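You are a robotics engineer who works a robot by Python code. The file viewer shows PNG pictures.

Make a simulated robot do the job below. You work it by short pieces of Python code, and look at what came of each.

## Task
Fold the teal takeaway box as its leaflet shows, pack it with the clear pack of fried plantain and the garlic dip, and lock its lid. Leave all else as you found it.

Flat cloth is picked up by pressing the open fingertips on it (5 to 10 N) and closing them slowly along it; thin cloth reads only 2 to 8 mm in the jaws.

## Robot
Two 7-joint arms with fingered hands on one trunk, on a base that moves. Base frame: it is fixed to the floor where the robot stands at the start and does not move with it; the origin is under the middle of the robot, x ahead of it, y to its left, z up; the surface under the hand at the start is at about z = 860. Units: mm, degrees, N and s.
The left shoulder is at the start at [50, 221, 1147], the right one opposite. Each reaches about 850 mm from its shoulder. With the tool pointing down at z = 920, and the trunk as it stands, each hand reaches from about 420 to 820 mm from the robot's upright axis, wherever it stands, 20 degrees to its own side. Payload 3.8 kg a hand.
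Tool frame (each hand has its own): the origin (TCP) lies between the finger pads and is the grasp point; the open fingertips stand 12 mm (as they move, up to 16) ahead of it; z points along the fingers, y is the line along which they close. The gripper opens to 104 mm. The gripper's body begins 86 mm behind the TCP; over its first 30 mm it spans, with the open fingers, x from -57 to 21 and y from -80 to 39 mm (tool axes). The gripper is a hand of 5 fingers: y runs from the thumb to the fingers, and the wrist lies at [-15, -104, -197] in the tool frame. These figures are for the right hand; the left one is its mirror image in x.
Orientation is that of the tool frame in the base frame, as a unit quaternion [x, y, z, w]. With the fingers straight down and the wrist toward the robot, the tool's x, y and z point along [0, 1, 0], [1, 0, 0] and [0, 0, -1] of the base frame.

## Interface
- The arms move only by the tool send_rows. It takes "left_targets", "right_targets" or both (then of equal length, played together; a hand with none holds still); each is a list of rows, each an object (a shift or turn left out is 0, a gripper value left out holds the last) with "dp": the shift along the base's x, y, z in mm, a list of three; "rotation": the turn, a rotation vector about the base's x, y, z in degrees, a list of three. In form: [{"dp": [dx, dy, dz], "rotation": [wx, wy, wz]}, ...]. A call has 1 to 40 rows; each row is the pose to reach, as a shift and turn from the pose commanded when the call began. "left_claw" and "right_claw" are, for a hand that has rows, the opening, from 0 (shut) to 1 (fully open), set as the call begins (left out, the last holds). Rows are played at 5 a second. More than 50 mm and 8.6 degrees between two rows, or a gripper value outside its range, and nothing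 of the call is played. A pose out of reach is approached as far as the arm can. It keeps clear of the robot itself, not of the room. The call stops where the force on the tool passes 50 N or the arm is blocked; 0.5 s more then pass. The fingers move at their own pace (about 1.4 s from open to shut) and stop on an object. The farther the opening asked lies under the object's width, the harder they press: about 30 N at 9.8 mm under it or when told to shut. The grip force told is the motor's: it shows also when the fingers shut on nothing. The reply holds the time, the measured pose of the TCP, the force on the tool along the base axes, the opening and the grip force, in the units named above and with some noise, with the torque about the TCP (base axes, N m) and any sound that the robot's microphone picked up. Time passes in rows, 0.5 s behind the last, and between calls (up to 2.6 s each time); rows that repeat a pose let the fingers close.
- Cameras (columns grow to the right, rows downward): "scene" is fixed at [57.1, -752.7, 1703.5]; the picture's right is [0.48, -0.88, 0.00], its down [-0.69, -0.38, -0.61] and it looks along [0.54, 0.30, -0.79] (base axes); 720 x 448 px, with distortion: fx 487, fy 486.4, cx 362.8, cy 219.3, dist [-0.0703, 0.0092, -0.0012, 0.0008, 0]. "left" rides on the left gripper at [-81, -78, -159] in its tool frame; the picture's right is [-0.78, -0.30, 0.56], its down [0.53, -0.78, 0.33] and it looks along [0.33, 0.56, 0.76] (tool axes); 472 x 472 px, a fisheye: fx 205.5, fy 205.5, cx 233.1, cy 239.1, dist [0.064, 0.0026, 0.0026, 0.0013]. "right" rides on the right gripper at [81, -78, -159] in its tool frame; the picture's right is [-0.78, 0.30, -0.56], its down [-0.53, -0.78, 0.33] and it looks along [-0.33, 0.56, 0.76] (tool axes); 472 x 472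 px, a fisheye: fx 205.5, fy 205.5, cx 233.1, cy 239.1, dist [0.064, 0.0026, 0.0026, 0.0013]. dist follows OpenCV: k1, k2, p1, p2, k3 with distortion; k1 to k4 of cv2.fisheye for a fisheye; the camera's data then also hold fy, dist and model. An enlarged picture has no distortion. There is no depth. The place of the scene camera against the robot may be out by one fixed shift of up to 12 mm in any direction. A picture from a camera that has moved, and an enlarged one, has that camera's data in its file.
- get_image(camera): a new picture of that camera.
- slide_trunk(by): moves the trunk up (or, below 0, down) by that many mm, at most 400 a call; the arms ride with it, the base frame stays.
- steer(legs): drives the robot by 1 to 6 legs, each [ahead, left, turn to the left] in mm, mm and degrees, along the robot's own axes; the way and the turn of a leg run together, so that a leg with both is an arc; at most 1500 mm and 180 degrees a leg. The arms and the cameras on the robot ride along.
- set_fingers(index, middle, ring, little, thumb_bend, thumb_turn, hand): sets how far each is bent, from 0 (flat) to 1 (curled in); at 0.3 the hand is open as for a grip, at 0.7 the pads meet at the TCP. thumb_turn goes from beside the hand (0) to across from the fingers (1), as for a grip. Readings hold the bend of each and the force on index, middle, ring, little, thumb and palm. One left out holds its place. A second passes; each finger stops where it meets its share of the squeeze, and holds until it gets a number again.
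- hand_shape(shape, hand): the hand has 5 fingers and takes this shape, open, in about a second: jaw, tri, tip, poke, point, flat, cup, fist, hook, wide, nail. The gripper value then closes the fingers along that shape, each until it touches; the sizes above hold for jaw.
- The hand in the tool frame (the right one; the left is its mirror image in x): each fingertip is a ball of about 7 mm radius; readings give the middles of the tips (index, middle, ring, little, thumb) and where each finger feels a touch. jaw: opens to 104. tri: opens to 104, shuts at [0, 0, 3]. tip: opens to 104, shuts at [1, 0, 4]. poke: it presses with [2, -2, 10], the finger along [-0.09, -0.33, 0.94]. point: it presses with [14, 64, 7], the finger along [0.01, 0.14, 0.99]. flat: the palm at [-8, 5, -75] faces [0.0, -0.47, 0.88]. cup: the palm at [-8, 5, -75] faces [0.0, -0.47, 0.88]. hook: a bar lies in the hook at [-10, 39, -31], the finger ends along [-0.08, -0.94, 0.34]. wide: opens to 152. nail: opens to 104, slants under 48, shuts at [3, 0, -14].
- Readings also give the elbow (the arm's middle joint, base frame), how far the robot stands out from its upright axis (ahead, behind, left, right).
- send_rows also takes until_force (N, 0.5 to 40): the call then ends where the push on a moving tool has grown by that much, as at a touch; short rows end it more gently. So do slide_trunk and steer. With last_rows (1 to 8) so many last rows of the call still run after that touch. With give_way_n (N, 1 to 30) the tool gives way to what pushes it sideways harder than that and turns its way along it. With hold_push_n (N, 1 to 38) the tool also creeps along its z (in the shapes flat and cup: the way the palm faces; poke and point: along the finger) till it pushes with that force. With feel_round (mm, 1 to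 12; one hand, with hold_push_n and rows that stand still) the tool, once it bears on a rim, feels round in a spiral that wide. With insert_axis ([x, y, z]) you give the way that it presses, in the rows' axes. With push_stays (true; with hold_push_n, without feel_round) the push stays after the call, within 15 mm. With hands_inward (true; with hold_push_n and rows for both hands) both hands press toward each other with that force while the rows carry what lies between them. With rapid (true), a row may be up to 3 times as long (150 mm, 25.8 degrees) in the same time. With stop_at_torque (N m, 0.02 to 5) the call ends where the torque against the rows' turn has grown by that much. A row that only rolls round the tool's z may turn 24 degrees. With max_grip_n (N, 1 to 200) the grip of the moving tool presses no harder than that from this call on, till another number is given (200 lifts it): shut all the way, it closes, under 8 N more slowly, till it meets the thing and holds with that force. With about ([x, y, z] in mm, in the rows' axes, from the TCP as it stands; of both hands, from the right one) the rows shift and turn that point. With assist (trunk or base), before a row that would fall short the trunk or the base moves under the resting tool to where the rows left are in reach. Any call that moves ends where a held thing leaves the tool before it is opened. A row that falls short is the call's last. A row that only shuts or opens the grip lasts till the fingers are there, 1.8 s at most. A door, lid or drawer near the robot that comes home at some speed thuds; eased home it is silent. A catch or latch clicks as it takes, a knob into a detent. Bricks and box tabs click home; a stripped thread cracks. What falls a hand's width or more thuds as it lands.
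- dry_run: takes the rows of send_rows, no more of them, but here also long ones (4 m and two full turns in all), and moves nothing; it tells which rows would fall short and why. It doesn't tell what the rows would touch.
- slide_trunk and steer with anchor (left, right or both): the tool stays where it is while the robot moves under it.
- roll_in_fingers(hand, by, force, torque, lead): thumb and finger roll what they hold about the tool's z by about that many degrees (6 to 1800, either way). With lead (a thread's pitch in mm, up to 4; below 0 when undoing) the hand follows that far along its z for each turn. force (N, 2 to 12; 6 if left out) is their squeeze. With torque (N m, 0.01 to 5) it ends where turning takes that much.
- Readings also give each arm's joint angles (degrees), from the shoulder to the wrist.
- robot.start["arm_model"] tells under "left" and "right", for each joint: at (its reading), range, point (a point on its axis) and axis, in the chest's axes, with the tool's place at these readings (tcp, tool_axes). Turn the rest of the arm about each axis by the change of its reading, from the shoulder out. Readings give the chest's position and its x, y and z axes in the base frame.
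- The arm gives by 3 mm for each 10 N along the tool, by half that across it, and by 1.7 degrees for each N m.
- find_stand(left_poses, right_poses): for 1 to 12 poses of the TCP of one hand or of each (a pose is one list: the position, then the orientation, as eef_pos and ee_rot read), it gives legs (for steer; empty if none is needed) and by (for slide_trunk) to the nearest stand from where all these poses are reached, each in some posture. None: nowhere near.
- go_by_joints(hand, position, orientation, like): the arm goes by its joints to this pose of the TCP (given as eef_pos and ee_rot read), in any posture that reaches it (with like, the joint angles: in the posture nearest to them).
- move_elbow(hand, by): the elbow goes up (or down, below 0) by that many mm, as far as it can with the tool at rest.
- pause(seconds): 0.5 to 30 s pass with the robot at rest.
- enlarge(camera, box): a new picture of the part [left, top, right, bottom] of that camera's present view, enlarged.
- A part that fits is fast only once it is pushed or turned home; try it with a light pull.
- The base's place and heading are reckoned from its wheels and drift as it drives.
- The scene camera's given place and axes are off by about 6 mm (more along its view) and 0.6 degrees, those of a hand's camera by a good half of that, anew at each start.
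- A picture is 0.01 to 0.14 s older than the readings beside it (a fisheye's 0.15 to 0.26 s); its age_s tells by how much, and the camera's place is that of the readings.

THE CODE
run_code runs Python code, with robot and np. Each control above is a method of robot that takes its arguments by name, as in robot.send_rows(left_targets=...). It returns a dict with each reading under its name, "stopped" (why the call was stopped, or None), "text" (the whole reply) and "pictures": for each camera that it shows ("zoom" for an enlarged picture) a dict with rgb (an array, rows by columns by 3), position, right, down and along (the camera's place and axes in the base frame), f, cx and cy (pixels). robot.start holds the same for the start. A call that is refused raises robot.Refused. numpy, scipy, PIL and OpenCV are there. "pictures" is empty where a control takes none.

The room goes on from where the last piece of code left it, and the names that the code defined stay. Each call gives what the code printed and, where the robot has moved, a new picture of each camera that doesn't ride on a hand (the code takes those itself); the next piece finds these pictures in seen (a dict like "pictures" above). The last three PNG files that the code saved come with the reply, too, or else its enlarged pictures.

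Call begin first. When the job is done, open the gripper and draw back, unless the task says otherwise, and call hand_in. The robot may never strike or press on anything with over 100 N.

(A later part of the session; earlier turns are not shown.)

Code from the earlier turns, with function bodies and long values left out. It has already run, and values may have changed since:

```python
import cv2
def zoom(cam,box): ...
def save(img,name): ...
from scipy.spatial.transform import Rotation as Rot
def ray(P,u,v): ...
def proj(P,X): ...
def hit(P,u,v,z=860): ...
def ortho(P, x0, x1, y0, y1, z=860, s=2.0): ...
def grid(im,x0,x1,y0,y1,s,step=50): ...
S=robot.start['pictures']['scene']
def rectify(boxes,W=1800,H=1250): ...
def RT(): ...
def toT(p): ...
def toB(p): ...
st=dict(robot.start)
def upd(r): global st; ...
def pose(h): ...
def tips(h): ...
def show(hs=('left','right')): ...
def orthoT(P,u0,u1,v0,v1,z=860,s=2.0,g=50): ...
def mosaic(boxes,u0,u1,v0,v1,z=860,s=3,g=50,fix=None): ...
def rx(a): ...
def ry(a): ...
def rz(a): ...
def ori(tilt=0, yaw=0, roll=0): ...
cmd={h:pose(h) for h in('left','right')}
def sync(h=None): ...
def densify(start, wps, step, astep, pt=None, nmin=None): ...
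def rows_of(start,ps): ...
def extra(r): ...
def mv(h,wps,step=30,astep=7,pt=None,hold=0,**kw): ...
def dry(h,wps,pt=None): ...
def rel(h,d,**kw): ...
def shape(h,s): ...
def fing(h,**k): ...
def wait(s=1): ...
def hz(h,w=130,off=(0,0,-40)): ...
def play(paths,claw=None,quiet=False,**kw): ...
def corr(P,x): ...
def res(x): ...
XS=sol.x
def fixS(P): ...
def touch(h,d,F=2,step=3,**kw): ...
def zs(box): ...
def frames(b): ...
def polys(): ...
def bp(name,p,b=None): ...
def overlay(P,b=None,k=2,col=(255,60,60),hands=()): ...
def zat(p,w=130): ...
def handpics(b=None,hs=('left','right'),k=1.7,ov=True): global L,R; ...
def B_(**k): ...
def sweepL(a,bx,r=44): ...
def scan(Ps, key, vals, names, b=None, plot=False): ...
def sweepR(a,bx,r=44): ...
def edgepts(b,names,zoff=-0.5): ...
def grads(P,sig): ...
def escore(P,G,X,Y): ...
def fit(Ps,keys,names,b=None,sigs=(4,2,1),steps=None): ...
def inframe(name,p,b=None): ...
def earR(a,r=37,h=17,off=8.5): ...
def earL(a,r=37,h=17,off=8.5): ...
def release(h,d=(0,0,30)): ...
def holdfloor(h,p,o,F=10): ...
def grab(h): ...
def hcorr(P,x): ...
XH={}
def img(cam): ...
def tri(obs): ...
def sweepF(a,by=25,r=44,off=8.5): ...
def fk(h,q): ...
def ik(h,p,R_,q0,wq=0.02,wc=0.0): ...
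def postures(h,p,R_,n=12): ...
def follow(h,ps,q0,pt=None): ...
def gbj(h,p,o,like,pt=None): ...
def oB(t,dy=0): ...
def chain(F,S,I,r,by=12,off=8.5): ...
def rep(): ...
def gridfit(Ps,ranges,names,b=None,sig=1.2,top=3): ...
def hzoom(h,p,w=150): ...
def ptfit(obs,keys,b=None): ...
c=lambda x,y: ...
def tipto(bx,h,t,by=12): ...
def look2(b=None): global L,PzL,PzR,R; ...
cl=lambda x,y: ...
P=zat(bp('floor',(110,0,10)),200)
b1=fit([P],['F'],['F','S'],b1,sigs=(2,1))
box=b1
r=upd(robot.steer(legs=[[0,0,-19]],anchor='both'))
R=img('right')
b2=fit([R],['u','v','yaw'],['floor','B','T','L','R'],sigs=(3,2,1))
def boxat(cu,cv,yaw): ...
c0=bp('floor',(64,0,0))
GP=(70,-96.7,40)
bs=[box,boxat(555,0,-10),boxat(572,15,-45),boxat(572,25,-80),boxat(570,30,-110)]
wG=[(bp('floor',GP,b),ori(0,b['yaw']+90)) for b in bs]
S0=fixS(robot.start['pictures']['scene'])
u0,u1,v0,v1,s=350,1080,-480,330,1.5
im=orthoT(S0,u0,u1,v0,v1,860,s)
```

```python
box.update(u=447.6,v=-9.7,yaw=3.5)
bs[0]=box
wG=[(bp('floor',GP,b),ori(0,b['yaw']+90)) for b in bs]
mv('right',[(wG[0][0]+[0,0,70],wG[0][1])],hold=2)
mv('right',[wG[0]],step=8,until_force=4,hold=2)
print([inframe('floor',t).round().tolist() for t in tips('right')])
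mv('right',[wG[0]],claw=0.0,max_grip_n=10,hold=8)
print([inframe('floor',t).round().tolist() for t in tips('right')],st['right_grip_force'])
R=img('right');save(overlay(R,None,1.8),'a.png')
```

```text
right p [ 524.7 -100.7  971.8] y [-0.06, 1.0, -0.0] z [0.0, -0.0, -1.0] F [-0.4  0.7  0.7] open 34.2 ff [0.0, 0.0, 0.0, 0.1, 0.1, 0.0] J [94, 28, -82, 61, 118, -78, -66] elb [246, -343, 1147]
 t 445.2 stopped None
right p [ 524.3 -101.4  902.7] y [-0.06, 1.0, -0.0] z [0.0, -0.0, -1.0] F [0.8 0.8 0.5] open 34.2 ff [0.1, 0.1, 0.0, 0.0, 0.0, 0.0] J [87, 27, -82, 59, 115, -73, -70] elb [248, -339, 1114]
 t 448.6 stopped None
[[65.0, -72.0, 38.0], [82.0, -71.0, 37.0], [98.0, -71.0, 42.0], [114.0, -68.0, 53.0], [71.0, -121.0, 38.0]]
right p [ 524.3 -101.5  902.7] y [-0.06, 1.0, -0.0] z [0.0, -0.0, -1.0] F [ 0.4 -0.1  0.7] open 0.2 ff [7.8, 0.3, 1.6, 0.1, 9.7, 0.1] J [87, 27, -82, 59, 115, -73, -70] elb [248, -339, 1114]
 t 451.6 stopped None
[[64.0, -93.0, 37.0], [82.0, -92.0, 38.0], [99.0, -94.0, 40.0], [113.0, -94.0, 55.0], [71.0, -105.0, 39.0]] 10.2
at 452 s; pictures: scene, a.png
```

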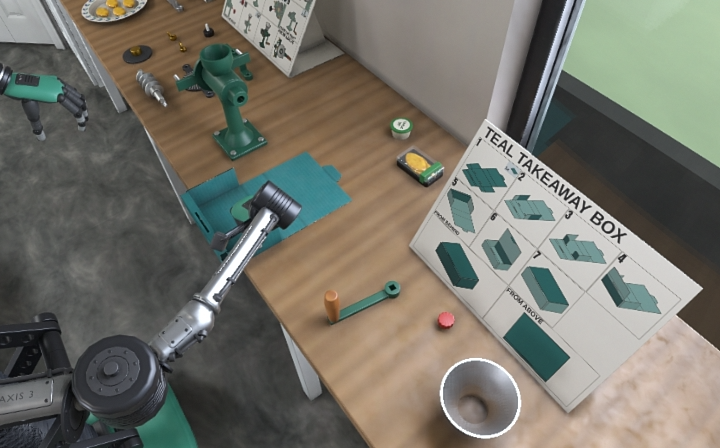

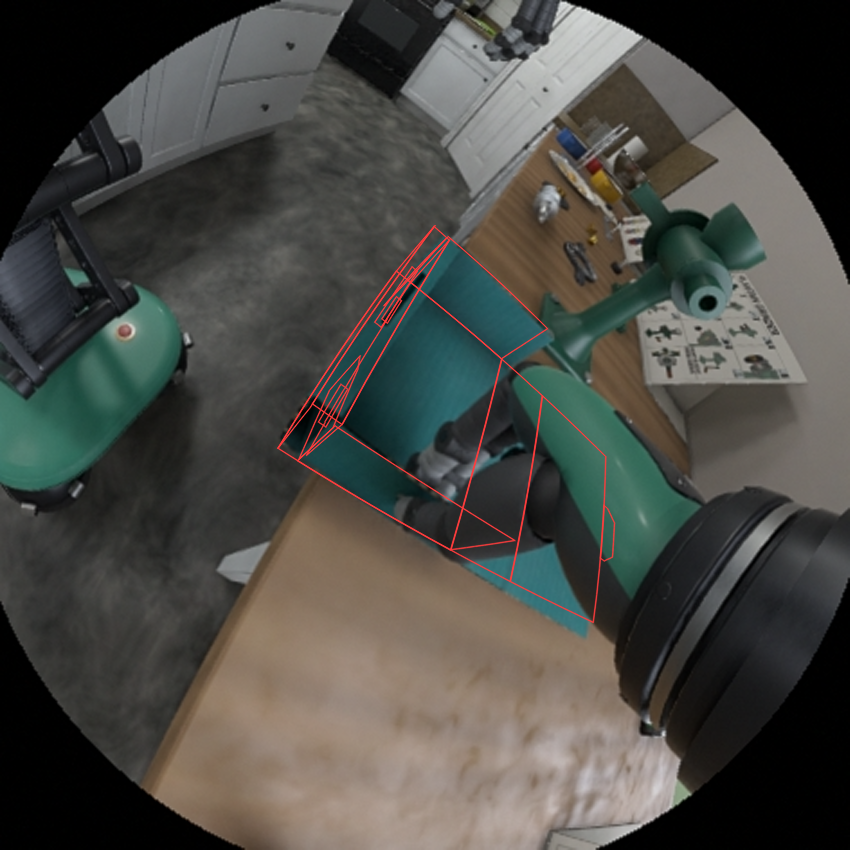

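```python
P=zat(bp('floor',(130,0,10)),200)
b1=gridfit([P],dict(u=np.arange(444,458,2.),v=np.arange(-14,-2,2.),yaw=np.arange(-3,4,1.)),['B','T','L','tab','S'])
b1=fit([P],['u','v','yaw'],['B','T','L','tab','S'],b1,sigs=(1.5,));box=b1
def relgrip(h):
    p,o=cmd[h];Mi=np.linalg.inv(frames(box)['floor']);return (Mi@np.r_[p,1])[:3],Rot.from_matrix(Mi[:3,:3])*o
def gripat(g,b):
    M=frames(b)['floor'];return (M@np.r_[g[0],1])[:3],Rot.from_matrix(M[:3,:3])*g[1]
g=relgrip('right');print(g[0])
bs=[boxat(555,0,-10),boxat(565,8,-25),boxat(572,15,-45),boxat(572,20,-62)]
mv('right',[gripat(g,b) for b in bs],step=10,astep=3,until_force=8,hold=1)
P2=zat(bp('floor',(130,0,10),bs[-1]),220)
save(np.hstack([overlay(P,None,1.3),overlay(P2,bs[-1],1.3)]),'a.png')
```

```text
[(10.89, (454.0, -6.0, 0.0)), (10.79, (454.0, -4.0, -1.0)), (10.47, (452.0, -4.0, -1.0))]
{'u': 453.6, 'v': -3.8, 'yaw': -0.7} 10.4
[ 71.  -97.3  40. ]
right p [491.6 -30.4 900.8] y [0.84, 0.54, -0.0] z [-0.0, -0.0, -1.0] F [-0.3 -0.  -0.7] open 0.2 ff [7.7, 0.6, 1.9, 0.0, 10.1, 0.1] J [98, 34, -101, 98, 65, -49, 40] elb [236, -367, 1158]
 t 456.8 stopped None
at 457 s; pictures: scene, a.png
```

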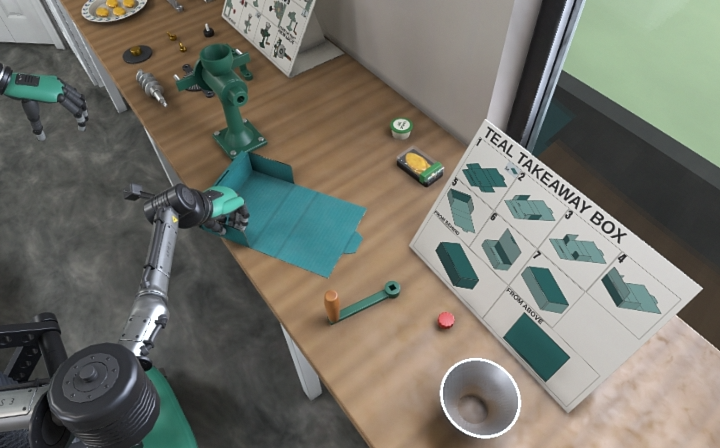

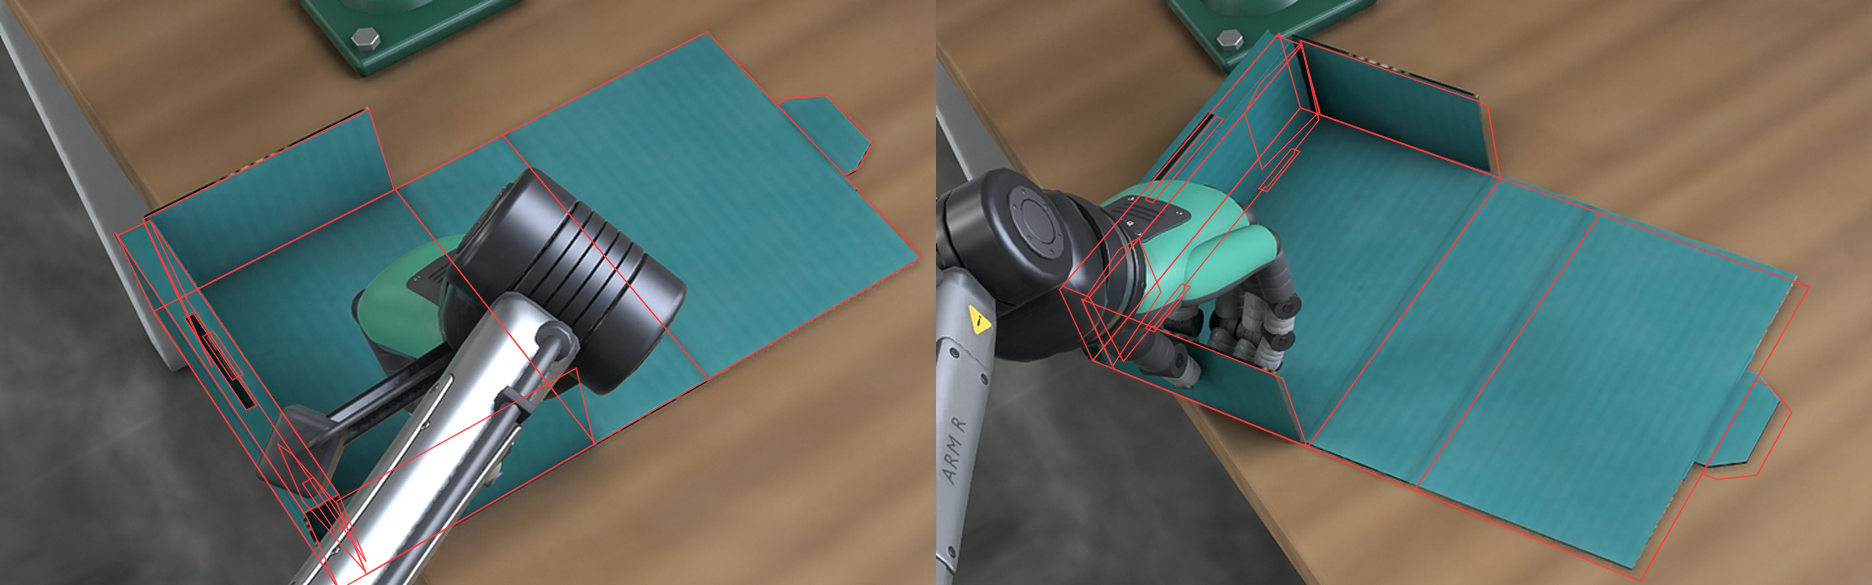

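```python
def regfit(P,b,names,du=8,dy=3):
    b1=gridfit([P],dict(u=b['u']+np.arange(-du,du+1,2.),v=b['v']+np.arange(-du,du+1,2.),yaw=b['yaw']+np.arange(-dy,dy+1,1.)),names,b,sig=1.5,top=1)
    return fit([P],['u','v','yaw'],names,b1,sigs=(1.5,))
box=regfit(P2,bs[-1],['B','T','L','tab','S'])
g=relgrip('right');print(g[0])
bs=[boxat(572,25,-80),boxat(570,30,-110)]
mv('right',[gripat(g,b) for b in bs],step=10,astep=3,until_force=8,hold=2)
P=zat(bp('floor',(150,0,10),bs[-1]),220)
box=regfit(P,bs[-1],['B','T','L','tab','S'])
print([bp(n,p)[:2].round().tolist() for n,p in [('tab',(15,-15)),('tab',(0,-30)),('tab',(24.5,-20)),('B',(30,-96)),('floor',(104,0))]])
save(overlay(P),'a.png')
```

```text
[(11.3, (537.953819981703, 84.50864594297133, -61.0))]
{'u': 540.2, 'v': 84.9, 'yaw': -61.6} 10.22
[  78.6 -100.2   40. ]
right p [471.4  52.5 901.8] y [0.96, -0.28, 0.0] z [0.0, 0.0, -1.0] F [-0.1  0.5  1.2] open 0.2 ff [8.9, 0.3, 2.0, 0.3, 11.0, 0.1] J [96, 8, -99, 88, 52, -85, 99] elb [273, -244, 1156]
 t 461.1 stopped None
[(10.41, (583.8892891728428, 96.14032773029814, -107.0))]
{'u': 583.2, 'v': 96.5, 'yaw': -106.7} 9.91
[[475.0, -211.0], [465.0, -192.0], [467.0, -219.0], [446.0, -27.0], [553.0, -3.0]]
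at 461 s; pictures: scene, a.png
```

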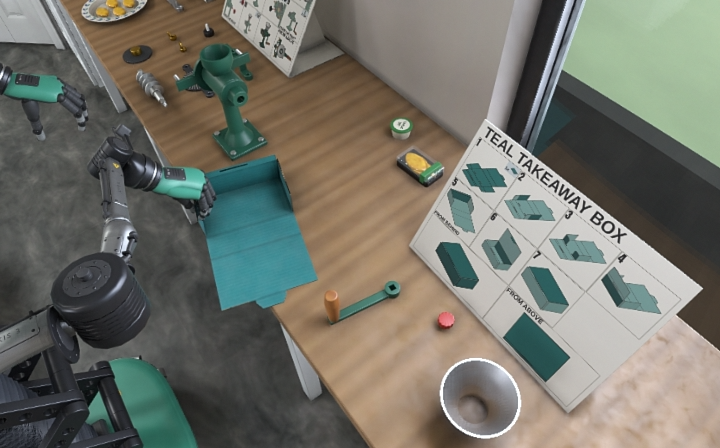

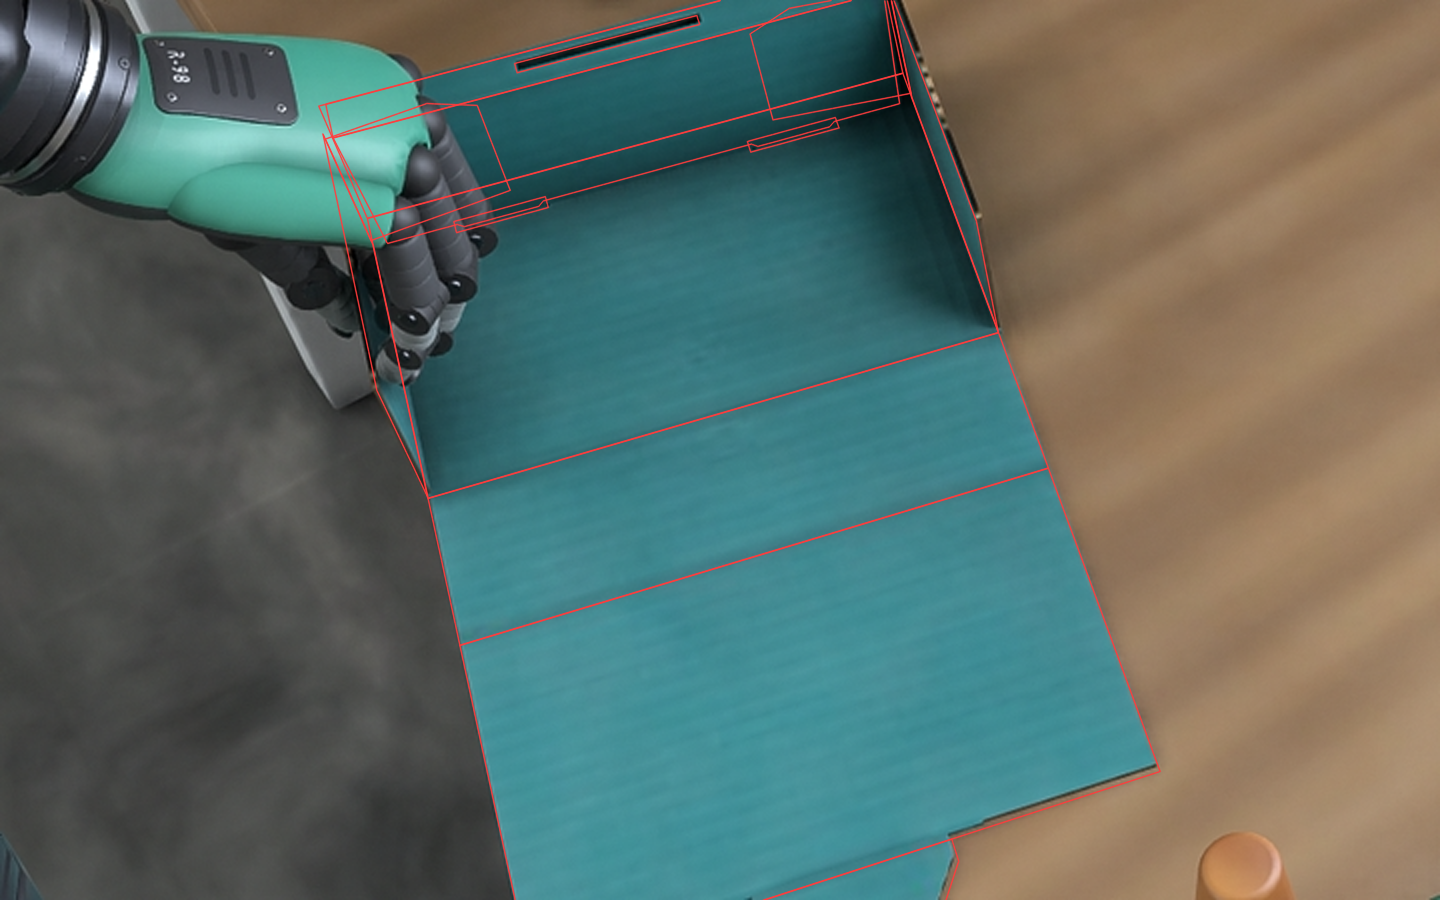

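```python
g=relgrip('right');bt=boxat(566,34,-110.5)
mv('right',[gripat(g,bt)],step=4,astep=1,until_force=8,hold=2)
mv('right',(cmd['right'][0],None),claw=0.33,hold=6,max_grip_n=10)
rel('right',(0,0,75),step=10,until_force=5,hold=1,quiet=True)
mv('right',[((400,-100,1000),ori(10,10)),((350,-330,1000),ori(25,25))],hold=1)
P=zat(bp('floor',(170,0,10),bt),280)
box=regfit(P,bt,['B','T','L','R','tab','S'])
print([bp(n,p)[:2].round().tolist() for n,p in [('tab',(15,-15)),('tab',(0,-30)),('tab',(24.5,-20)),('B',(30,-96)),('floor',(104,0))]])
save(overlay(P),'a.png')
```

```text
right p [474.6  56.3 902.2] y [0.94, -0.33, 0.0] z [0.0, 0.0, -1.0] F [-0.4  0.1  1.5] open 0.2 ff [6.5, 1.1, 2.1, 0.3, 10.0, 0.0] J [96, 6, -99, 85, 53, -87, 101] elb [272, -235, 1153]
 t 462.4 stopped None
right p [474.7  56.1 902. ] y [0.94, -0.34, -0.0] z [-0.0, 0.0, -1.0] F [ 0.4 -0.1  0.3] open 32.4 ff [0.0, 0.0, 0.1, 0.0, 0.1, 0.1] J [96, 6, -99, 85, 53, -87, 101] elb [272, -235, 1153]
 t 465.4 stopped None
right p [ 351.8 -328.9 1001.8] y [0.82, 0.38, 0.43] z [0.39, 0.18, -0.91] F [ 0.8 -0.2  0.3] open 32.4 ff [0.0, 0.0, 0.0, 0.0, 0.0, 0.1] J [103, 115, -100, 135, 97, -27, -14] elb [-122, -498, 1148]
 t 472.4 stopped None
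[(12.79, (594.4132724006059, 91.94702011189744, -113.5))]
{'u': 593.2, 'v': 91.5, 'yaw': -113.1} 11.86
[[452.0, -202.0], [444.0, -182.0], [443.0, -209.0], [443.0, -16.0], [552.0, -4.0]]
at 472 s; pictures: scene, a.png
```

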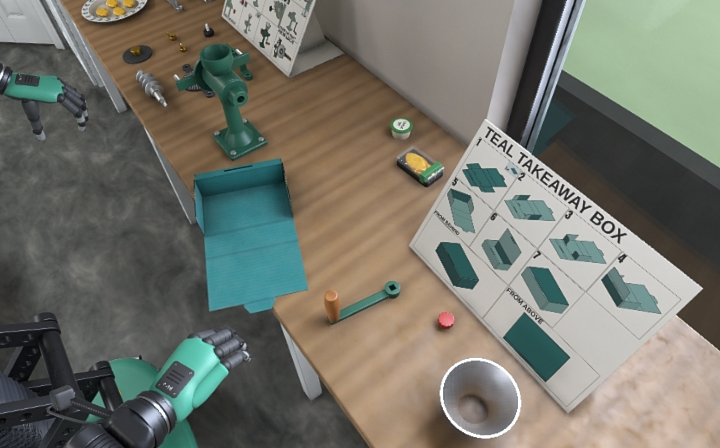

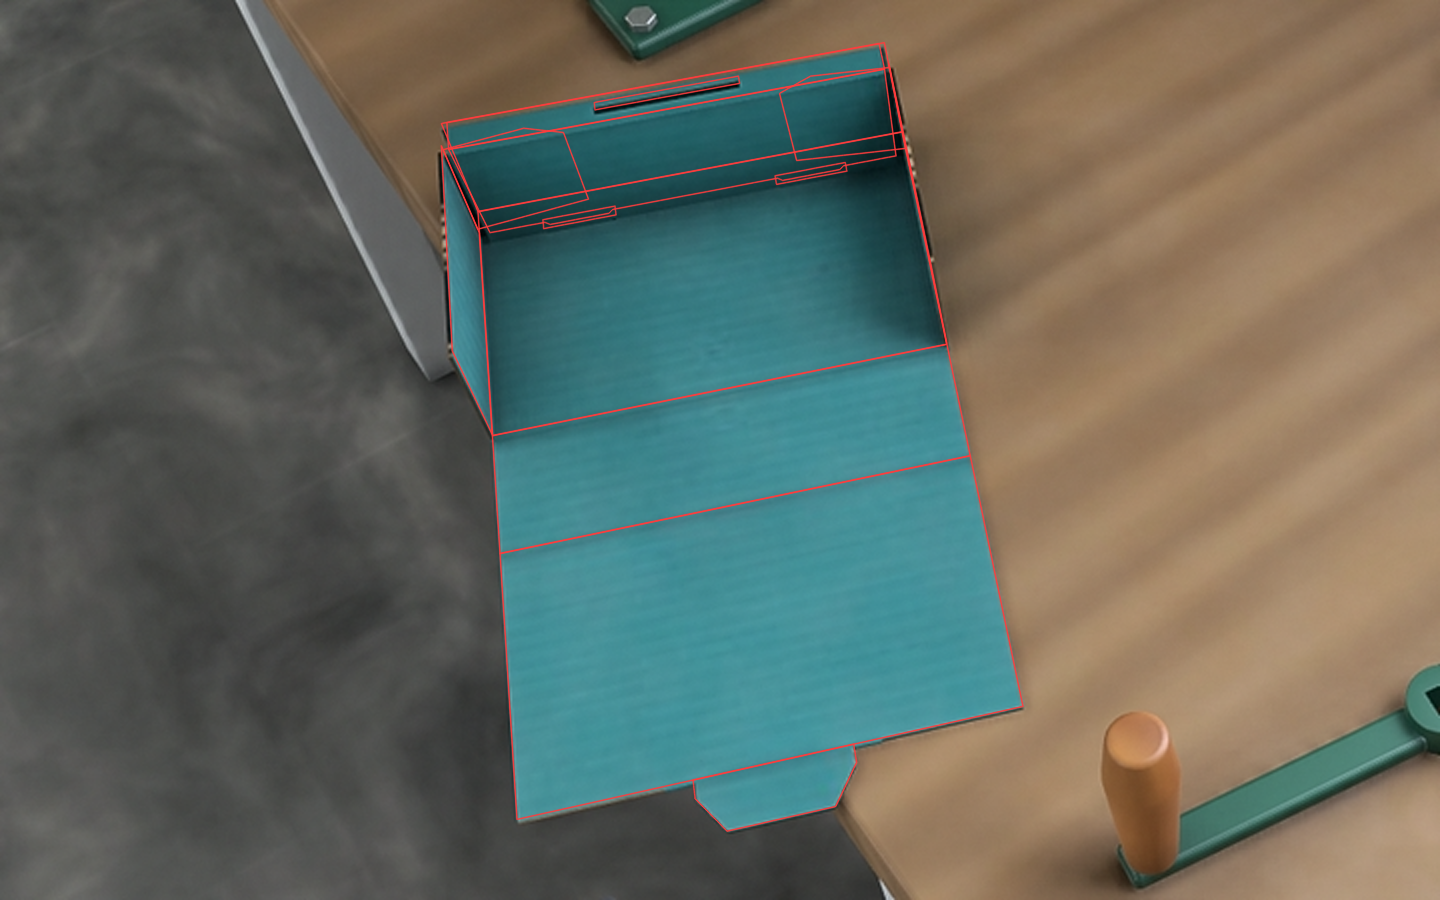

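```python
shape('right','point');wait(1);fing('right',index=0);
shape('left','jaw');wait(1);mv('left',(cmd['left'][0],None),claw=0.4,hold=4,quiet=True,max_grip_n=200);wait(.5);sync()
ITR=np.array(st['right_fingertips'][0]);print(ITR)
def sweepT(a,r=14,by=-4,off=8.5): return bp('tab',(r,by,-off),B_(tab=a))
oR0=ori(31,8)
print(sweepT(0),sweepT(90),sweepT(130))
pre=(np.array([420,-265,835.]),oR0)
o_=follow('right',[(sweepT(130),ori(0,8)),(sweepT(60),oR0),(sweepT(0),oR0),pre],np.array([60,45,-60,115,30,-60,50.]),ITR)
qg=o_[-1][0];qs=np.array(st['right_joint angles'])
for t in np.linspace(0,1,6):
    p,o,pts=fk('right',qs+(qg-qs)*t);print(p+o.apply(ITR),p+o.apply([81,-78,-159]))
dry('right',[((420,-270,1000),oR0),pre,(sweepT(0),oR0),(sweepT(60),oR0),(sweepT(130),ori(0,8))],pt=ITR)
pH=bp('T',(80,55,0));print(pH)
dry('left',[((450,100,1030),ori(0,-40)),(pH+[0,0,130],ori(0,-50)),(pH+[0,0,12],ori(0,-50))])
```

```text
right point [0.27, 0.98, 0.96, 0.96, 0.99, 0.64] [[13.7, 64.6, -0.7], [-9.5, -6.8, -54.8], [-23.9, -11.6, -57.3], [-38.1, -10.7, -62.0], [18.2, 31.5, -26.1]] []
right [0.13, 1.0, 1.0, 1.0, 0.99, 0.87] [[9.8, 83.5, -10.9], [-8.6, -6.7, -56.5], [-24.6, -10.6, -63.5], [-37.1, -10.0, -65.9], [17.9, 30.6, -27.3]] [0.0, 0.0, 0.0, 0.1, 0.1, 0.1] []
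left jaw [0.3, 0.31, 0.31, 0.31, 0.21, 0.98] [[-6.0, 59.3, 3.7], [10.6, 57.5, 3.9], [27.9, 57.9, -0.6], [42.7, 56.4, -18.8], [0.2, -59.8, 0.9]] []
[ 12.   96.7 -24.7]
[ 462.1 -205.4  852.5] [ 464.2 -200.3  875. ] [ 468.5 -190.2  877.2]
[51, 71, -63, 130, 38, -61, 55] 0.0 14
[28, 73, -67, 124, -35, -43, 102] 0.0 20
[27, 71, -67, 122, -38, -43, 103] 0.0 22
[21, 81, -69, 121, -54, -41, 123] 0.0 23
[ 414.6 -285.9 1066.4] [ 190.5 -314.7 1114.1]
[ 430.4 -324.4  970.6] [ 217.3 -310.3 1058.4]
[ 443.5 -352.6  907. ] [ 237.1 -302.2  997.5]
[ 454.  -351.9  869. ] [ 244.3 -286.   939.8]
[ 450.2 -318.9  846.9] [ 231.8 -259.3  892.5]
[ 420. -265.  835.] [ 193.6 -227.1  860.1]
right hand would fall short: row 1 (row 1: joint 4 at its end (1 is at the shoulder); short by 17.0 mm and 4.0 degrees; another posture of the arm reaches the last pose; with assist the robot looks for a place from which the rows are in reach)
right fingertips at the last pose, as now bent (base frame): [[347.0, -366.0, 876.0], [242.0, -357.0, 909.0], [235.0, -372.0, 915.0], [231.0, -383.0, 919.0], [286.0, -342.0, 879.0]]
[ 538.3 -177.1  861. ]
every row is in reach
left fingertips at the last pose, as now bent (base frame): [[420.0, -413.0, 870.0], [436.0, -408.0, 870.0], [453.0, -405.0, 874.0], [468.0, -403.0, 886.0], [410.0, -356.0, 871.0]]
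at 481 s; pictures: scene
```

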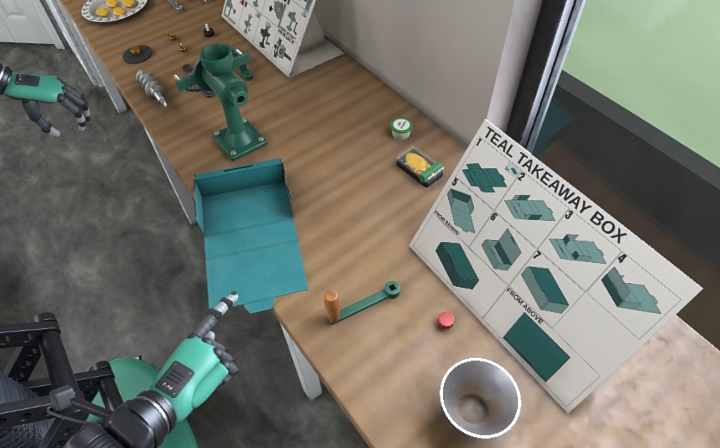

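```python
dry('right',[((425,-290,930),ori(30,20)),pre,(sweepT(0),oR0),(sweepT(60),oR0),(sweepT(130),ori(0,8))],pt=ITR)
mv('right',[((425,-290,930),ori(30,20)),pre],pt=ITR,step=20,hold=1)
mv('left',[((450,100,1030),ori(0,-40))],quiet=True)
holdfloor('left',pH,ori(0,-50),F=15)
print([inframe('T',t).round().tolist() for t in tips('left')])
P=zat(bp('T',(100,0,0)),130);L=img('left');R=img('right')
box=fit([P],['u','v','yaw'],['T','tab','B'],sigs=(2,1))
save(np.hstack([overlay(P,None,1.5)[:675,:900],overlay(L,None,675/472)[:675]]),'a.png')
```

```text
right hand would fall short: row 5, 6 (row 5: joint 5 at its end (1 is at the shoulder); short by 15.0 mm and 8.0 degrees; another posture of the arm reaches the last pose; with assist the robot looks for a place from which the rows are in reach)
right fingertips at the last pose, as now bent (base frame): [[347.0, -366.0, 876.0], [242.0, -357.0, 909.0], [235.0, -372.0, 915.0], [231.0, -383.0, 919.0], [286.0, -342.0, 879.0]]
right p [ 351.4 -287.2  763.6] y [0.85, 0.12, 0.51] z [0.51, 0.07, -0.86] F [-0.2 -0.2 -0.5] open 51.3 ff [0.1, 0.0, 0.1, 0.0, 0.1, 0.0] J [36, 82, -85, 122, 126, 43, -55] elb [5, -508, 1105]
 t 485.5 stopped None
  >> stopped in row 9 (left hand): the force on the tool changed by as much as was asked; the commanded pose now lies on the row's line, as far along as the tool got
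left p [ 539.6 -177.8  873.2] y [0.65, -0.76, -0.0] z [-0.0, 0.0, -1.0] F [0.  0.2 1.5] open 41.8 ff [0.5, 0.0, 0.0, 0.1, 0.9, 0.0] J [84, -3, -85, 51, 72, -50, 8] elb [276, 166, 1098]
 t 493.9 stopped None
  tips [[552.9, -202.8, 869.2], [566.0, -191.7, 868.3], [521.0, -155.4, 869.7]] stopped in row 9 (left hand): the force on the tool changed by as much as was asked; the commanded pose now lies on the row's line, as far along as the tool got
left p [ 539.  -177.6  873.2] y [0.65, -0.76, -0.0] z [-0.0, 0.0, -1.0] F [-2.3  1.3 15.2] open 40.6 ff [4.1, 0.0, 0.0, 0.0, 10.6, 0.0] J [84, -3, -84, 51, 72, -50, 7] elb [276, 167, 1099]
 t 495.8 stopped None
[[98.0, 78.0, 8.0], [83.0, 86.0, 7.0], [68.0, 94.0, 12.0], [55.0, 103.0, 24.0], [67.0, 31.0, 10.0]]
{'u': 593.0, 'v': 91.2, 'yaw': -113.1} 6.85
at 496 s; pictures: scene, a.png
```

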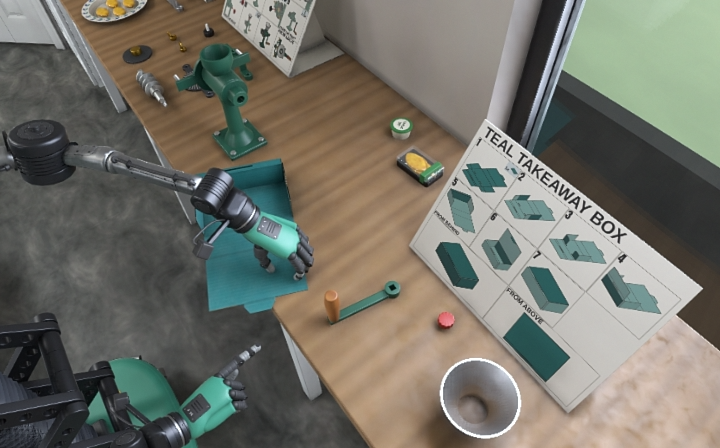

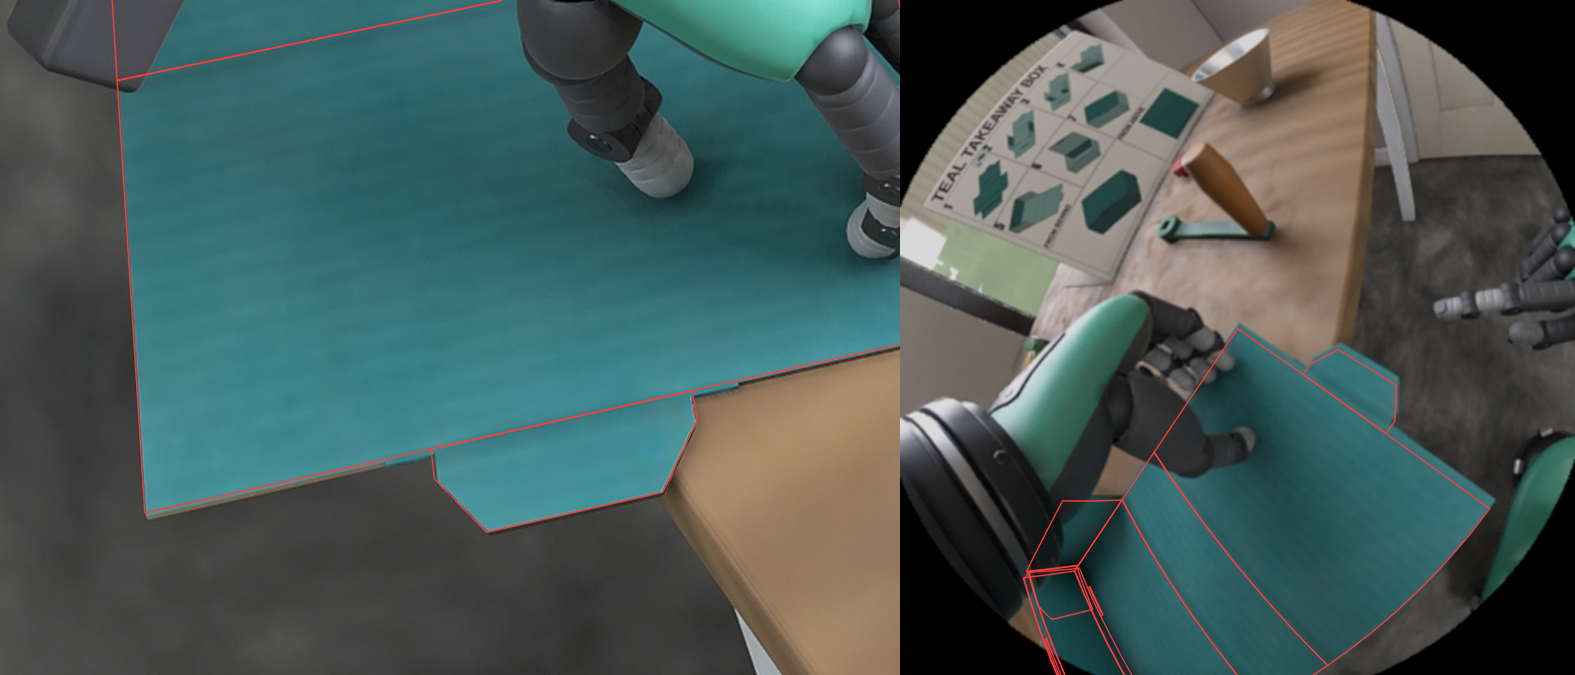

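```python
for o_end in (ori(0,20),ori(10,15),ori(5,30)):
    dry('right',[(sweepT(0),ori(31,12)),(sweepT(60),ori(31,12)),(sweepT(130),o_end)],pt=ITR)
def tipcheck(h,i=0):
    t=tips(h)[i];P=zat(t,120);c=proj(P,toB(t))[0]
    x0,y0=int(c[0])-100,int(c[1])-100
    im=cv2.resize(P['rgb'][y0:y0+200,x0:x0+200],None,fx=3,fy=3,interpolation=cv2.INTER_CUBIC)
    rad=7*P['f']/((toB(t)-P['position'])@P['along'])*3
    cv2.circle(im,(int((c[0]-x0+.5)*3),int((c[1]-y0+.5)*3)),int(rad),(255,0,0),1);return im
wait(0.5)
save(np.hstack([tipcheck('right'),tipcheck('left'),tipcheck('left',4)]),'a.png')
```

```text
right hand would fall short: row 3, 4 (row 3: joint 5 at its end (1 is at the shoulder); short by 13.0 mm and 8.0 degrees; another posture of the arm reaches the last pose; with assist the robot looks for a place from which the rows are in reach)
right fingertips at the last pose, as now bent (base frame): [[348.0, -367.0, 877.0], [242.0, -380.0, 909.0], [238.0, -395.0, 915.0], [237.0, -407.0, 919.0], [282.0, -356.0, 879.0]]
right hand would fall short: row 3 (row 3: joint 5 at its end (1 is at the shoulder); short by 26.0 mm and 14.0 degrees; another posture of the arm reaches the last pose; with assist the robot looks for a place from which the rows are in reach)
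right fingertips at the last pose, as now bent (base frame): [[348.0, -367.0, 877.0], [238.0, -370.0, 891.0], [231.0, -385.0, 896.0], [229.0, -397.0, 900.0], [284.0, -350.0, 867.0]]
right hand would fall short: row 3, 4 (row 3: joint 5 at its end (1 is at the shoulder); short by 10.0 mm and 6.0 degrees; another posture of the arm reaches the last pose; with assist the robot looks for a place from which the rows are in reach)
right fingertips at the last pose, as now bent (base frame): [[348.0, -366.0, 877.0], [244.0, -398.0, 900.0], [242.0, -414.0, 906.0], [243.0, -426.0, 910.0], [281.0, -367.0, 873.0]]
at 496 s; pictures: scene, a.png
```

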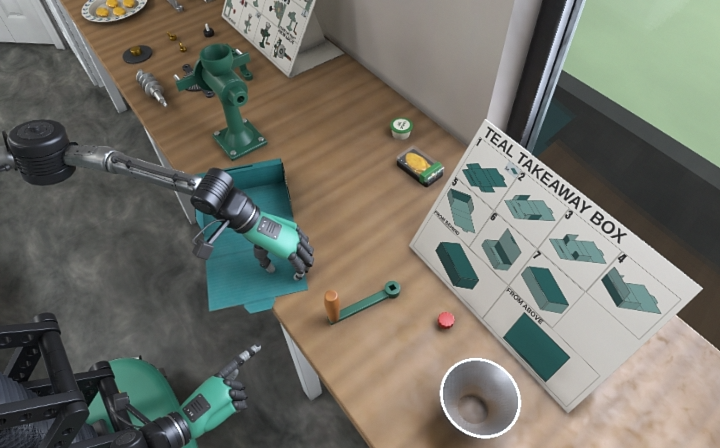

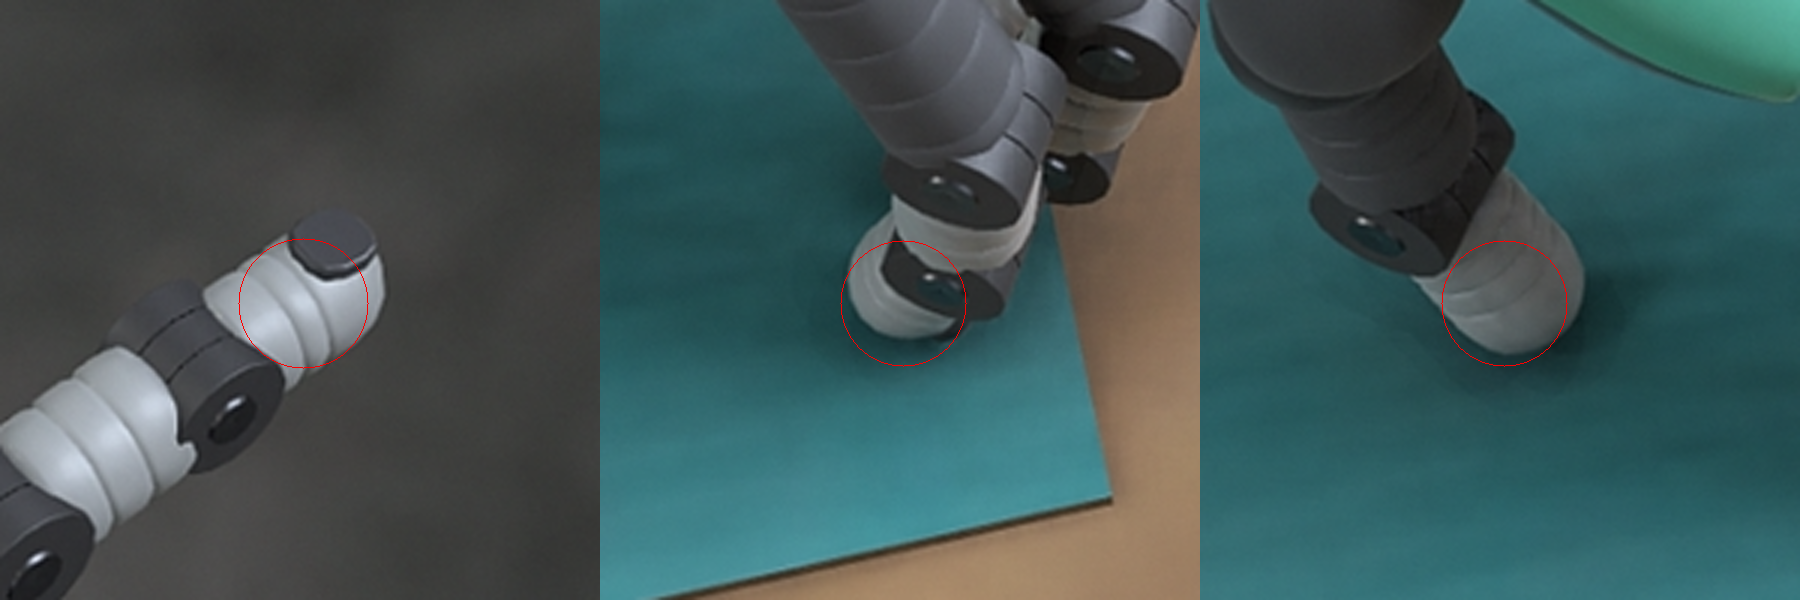

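```python
XS[:3]-=toB([2.7,1.7,0]);SF=fixS(S);box['u']-=2.7;box['v']-=1.7
qs=np.array(st['right_joint angles'])
for tp,o in [((400,-330,930),ori(30,25)),((390,-330,900),ori(15,25)),((400,-310,880),ori(5,25)),((400,-320,960),ori(30,20))]:
    q1=follow('right',[(tp,o)],qs,ITR)[0][0]
    q2=q1.copy();q2[4]-=140;q2[6]+=140;q2[5]*=-1
    q2=follow('right',[(tp,o)],q2,ITR)[0][0]
    print('  ',[(lambda r:(r[0]+r[1].apply(ITR)).round().tolist())(fk('right',q1+(q2-q1)*t)) for t in (0.25,0.5,0.75)])
```

```text
[18, 109, -60, 120, 72, 28, 8] 0.0 24
[2, 113, -48, 123, -90, -34, 172] 15.8 0
   [[352.0, -316.0, 845.0], [351.0, -366.0, 803.0], [391.0, -387.0, 845.0]]
[60, 108, -88, 124, 137, -8, -62] 0.0 20
[45, 109, -76, 124, -6, 6, 83] 0.0 20
   [[397.0, -351.0, 894.0], [404.0, -356.0, 902.0], [402.0, -346.0, 908.0]]
[40, 105, -64, 125, 86, -16, -4] 0.1 19
[3, 117, -37, 125, -48, 1, 139] 0.0 19
   [[417.0, -347.0, 888.0], [424.0, -350.0, 902.0], [418.0, -331.0, 901.0]]
[34, 112, -70, 129, 89, 21, -7] 0.0 15
[30, 112, -67, 129, -90, -23, 172] 0.5 0
   [[364.0, -291.0, 906.0], [361.0, -323.0, 867.0], [390.0, -353.0, 893.0]]
at 496 s; pictures: none, as the robot has not moved
```

```python
mv('right',((385,-335,900),ori(15,25)),pt=ITR,step=20,hold=1)
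qs=np.array(st['right_joint angles'])
tp=(np.array([395,-310,870.]),ori(20,15))
qg=follow('right',[tp],np.array([35,95,-70,122,-25,-20,95.]),ITR)[0][0]
pth=[(lambda r:(r[0]+r[1].apply(ITR)).round())(fk('right',qs+(qg-qs)*t)) for t in np.linspace(0,1,7)];print([p.tolist() for p in pth])
if max(p[0] for p in pth)<450 and max(p[1] for p in pth)<-255:
    gbj('right',tp[0],tp[1],qg,ITR)
    oR0=ori(31,8)
    dry('right',[(sweepT(0,off=25),oR0),(sweepT(60),oR0),(sweepT(130),ori(0,8))],pt=ITR)
show('left')
```

```text
right p [ 311.4 -382.   851.2] y [0.87, 0.41, 0.26] z [0.24, 0.11, -0.97] F [0.8 0.  0.3] open 51.3 ff [0.1, 0.0, 0.1, 0.0, 0.1, 0.1] J [85, 111, -108, 125, 111, -15, -41] elb [-109, -502, 1169]
 t 499.6 stopped None
[44, 103, -83, 129, -47, -18, 124] 0.0 15
[[384.0, -334.0, 900.0], [378.0, -348.0, 867.0], [379.0, -362.0, 847.0], [385.0, -370.0, 841.0], [393.0, -365.0, 846.0], [398.0, -345.0, 857.0], [395.0, -310.0, 870.0]]
[]
right p [ 318.3 -343.2  814.3] y [0.91, 0.24, 0.34] z [0.33, 0.08, -0.94] F [-0.2 -0.6 -0.7] open 51.3 ff [0.1, 0.0, 0.0, 0.0, 0.0, 0.1] J [46, 103, -85, 129, -45, -17, 122] elb [-47, -512, 1191]
 t 504.1 stopped None
every row is in reach
right fingertips at the last pose, as now bent (base frame): [[345.0, -367.0, 877.0], [239.0, -358.0, 909.0], [232.0, -373.0, 915.0], [228.0, -384.0, 919.0], [283.0, -343.0, 879.0]]
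left p [ 540.6 -178.1  873.7] y [0.64, -0.76, 0.0] z [0.0, 0.0, -1.0] F [ 1.7 -0.  15.2] open 42.2 ff [3.6, 0.0, 0.0, 0.1, 10.9, 0.0] J [84, -3, -84, 51, 71, -50, 8] elb [278, 164, 1101]
 t 504.1 stopped None
at 504 s; pictures: scene
```

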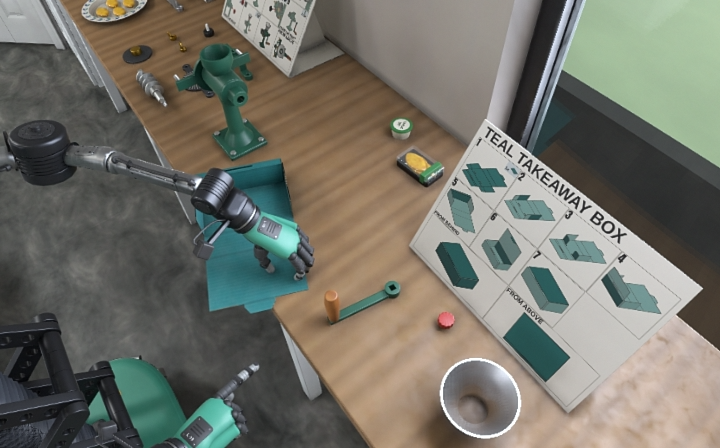

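```python
ITR=np.array(st['right_fingertips'][0])
mv('right',[((425,-250,838),oR0),(sweepT(0,off=22),oR0)],pt=ITR,step=10,until_force=4,hold=2)
print(inframe('tab',tips('right')[0],B_(tab=0)))
mv('right',[(sweepT(a),oR0) for a in (0,15,30,45,60,75)],pt=ITR,step=2.5,until_force=6,hold=2)
print(inframe('tab',tips('right')[0],B_(tab=0)),st.get('right_touch'))
def tabview(b=None):
    global P,L,PzL
    P=zat(bp('T',(120,0,10)),120);L=img('left');PzL=hcorr(hzoom('left',bp('T',(120,0,10)),110),XH['left'])
    return P,PzL
P,PzL=tabview();a=scan([P,PzL],'tab',np.arange(40,110,1.),['tab'])
save(np.hstack([overlay(P,B_(tab=a),2)[:900,200:1240],overlay(PzL,B_(tab=a),900/472)[:900]]),'a.png')
```

```text
right p [ 392.1 -227.5  768. ] y [0.85, 0.12, 0.52] z [0.51, 0.08, -0.85] F [-0.   1.3 -0.8] open 51.3 ff [0.0, 0.1, 0.0, 0.0, 0.0, 0.0] J [44, 72, -87, 120, -41, -46, 112] elb [44, -490, 1066]
 t 510.6 stopped None
[ 12.8  -4.1 -21.5]
right p [ 391.2 -227.2  801.3] y [0.85, 0.12, 0.52] z [0.51, 0.08, -0.85] F [-1.8  0.3 -0.4] open 51.6 ff [0.8, 0.0, 0.0, 0.1, 0.0, 0.0] J [46, 75, -85, 126, -35, -46, 107] elb [40, -498, 1081]
 t 514.7 stopped None
[13.3 -4.3 11.8] [[14.9, 104.8, -24.8], None, None, None, None]
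tab best per view [72. 82.] sum 77.0
at 515 s; pictures: scene, a.png
```

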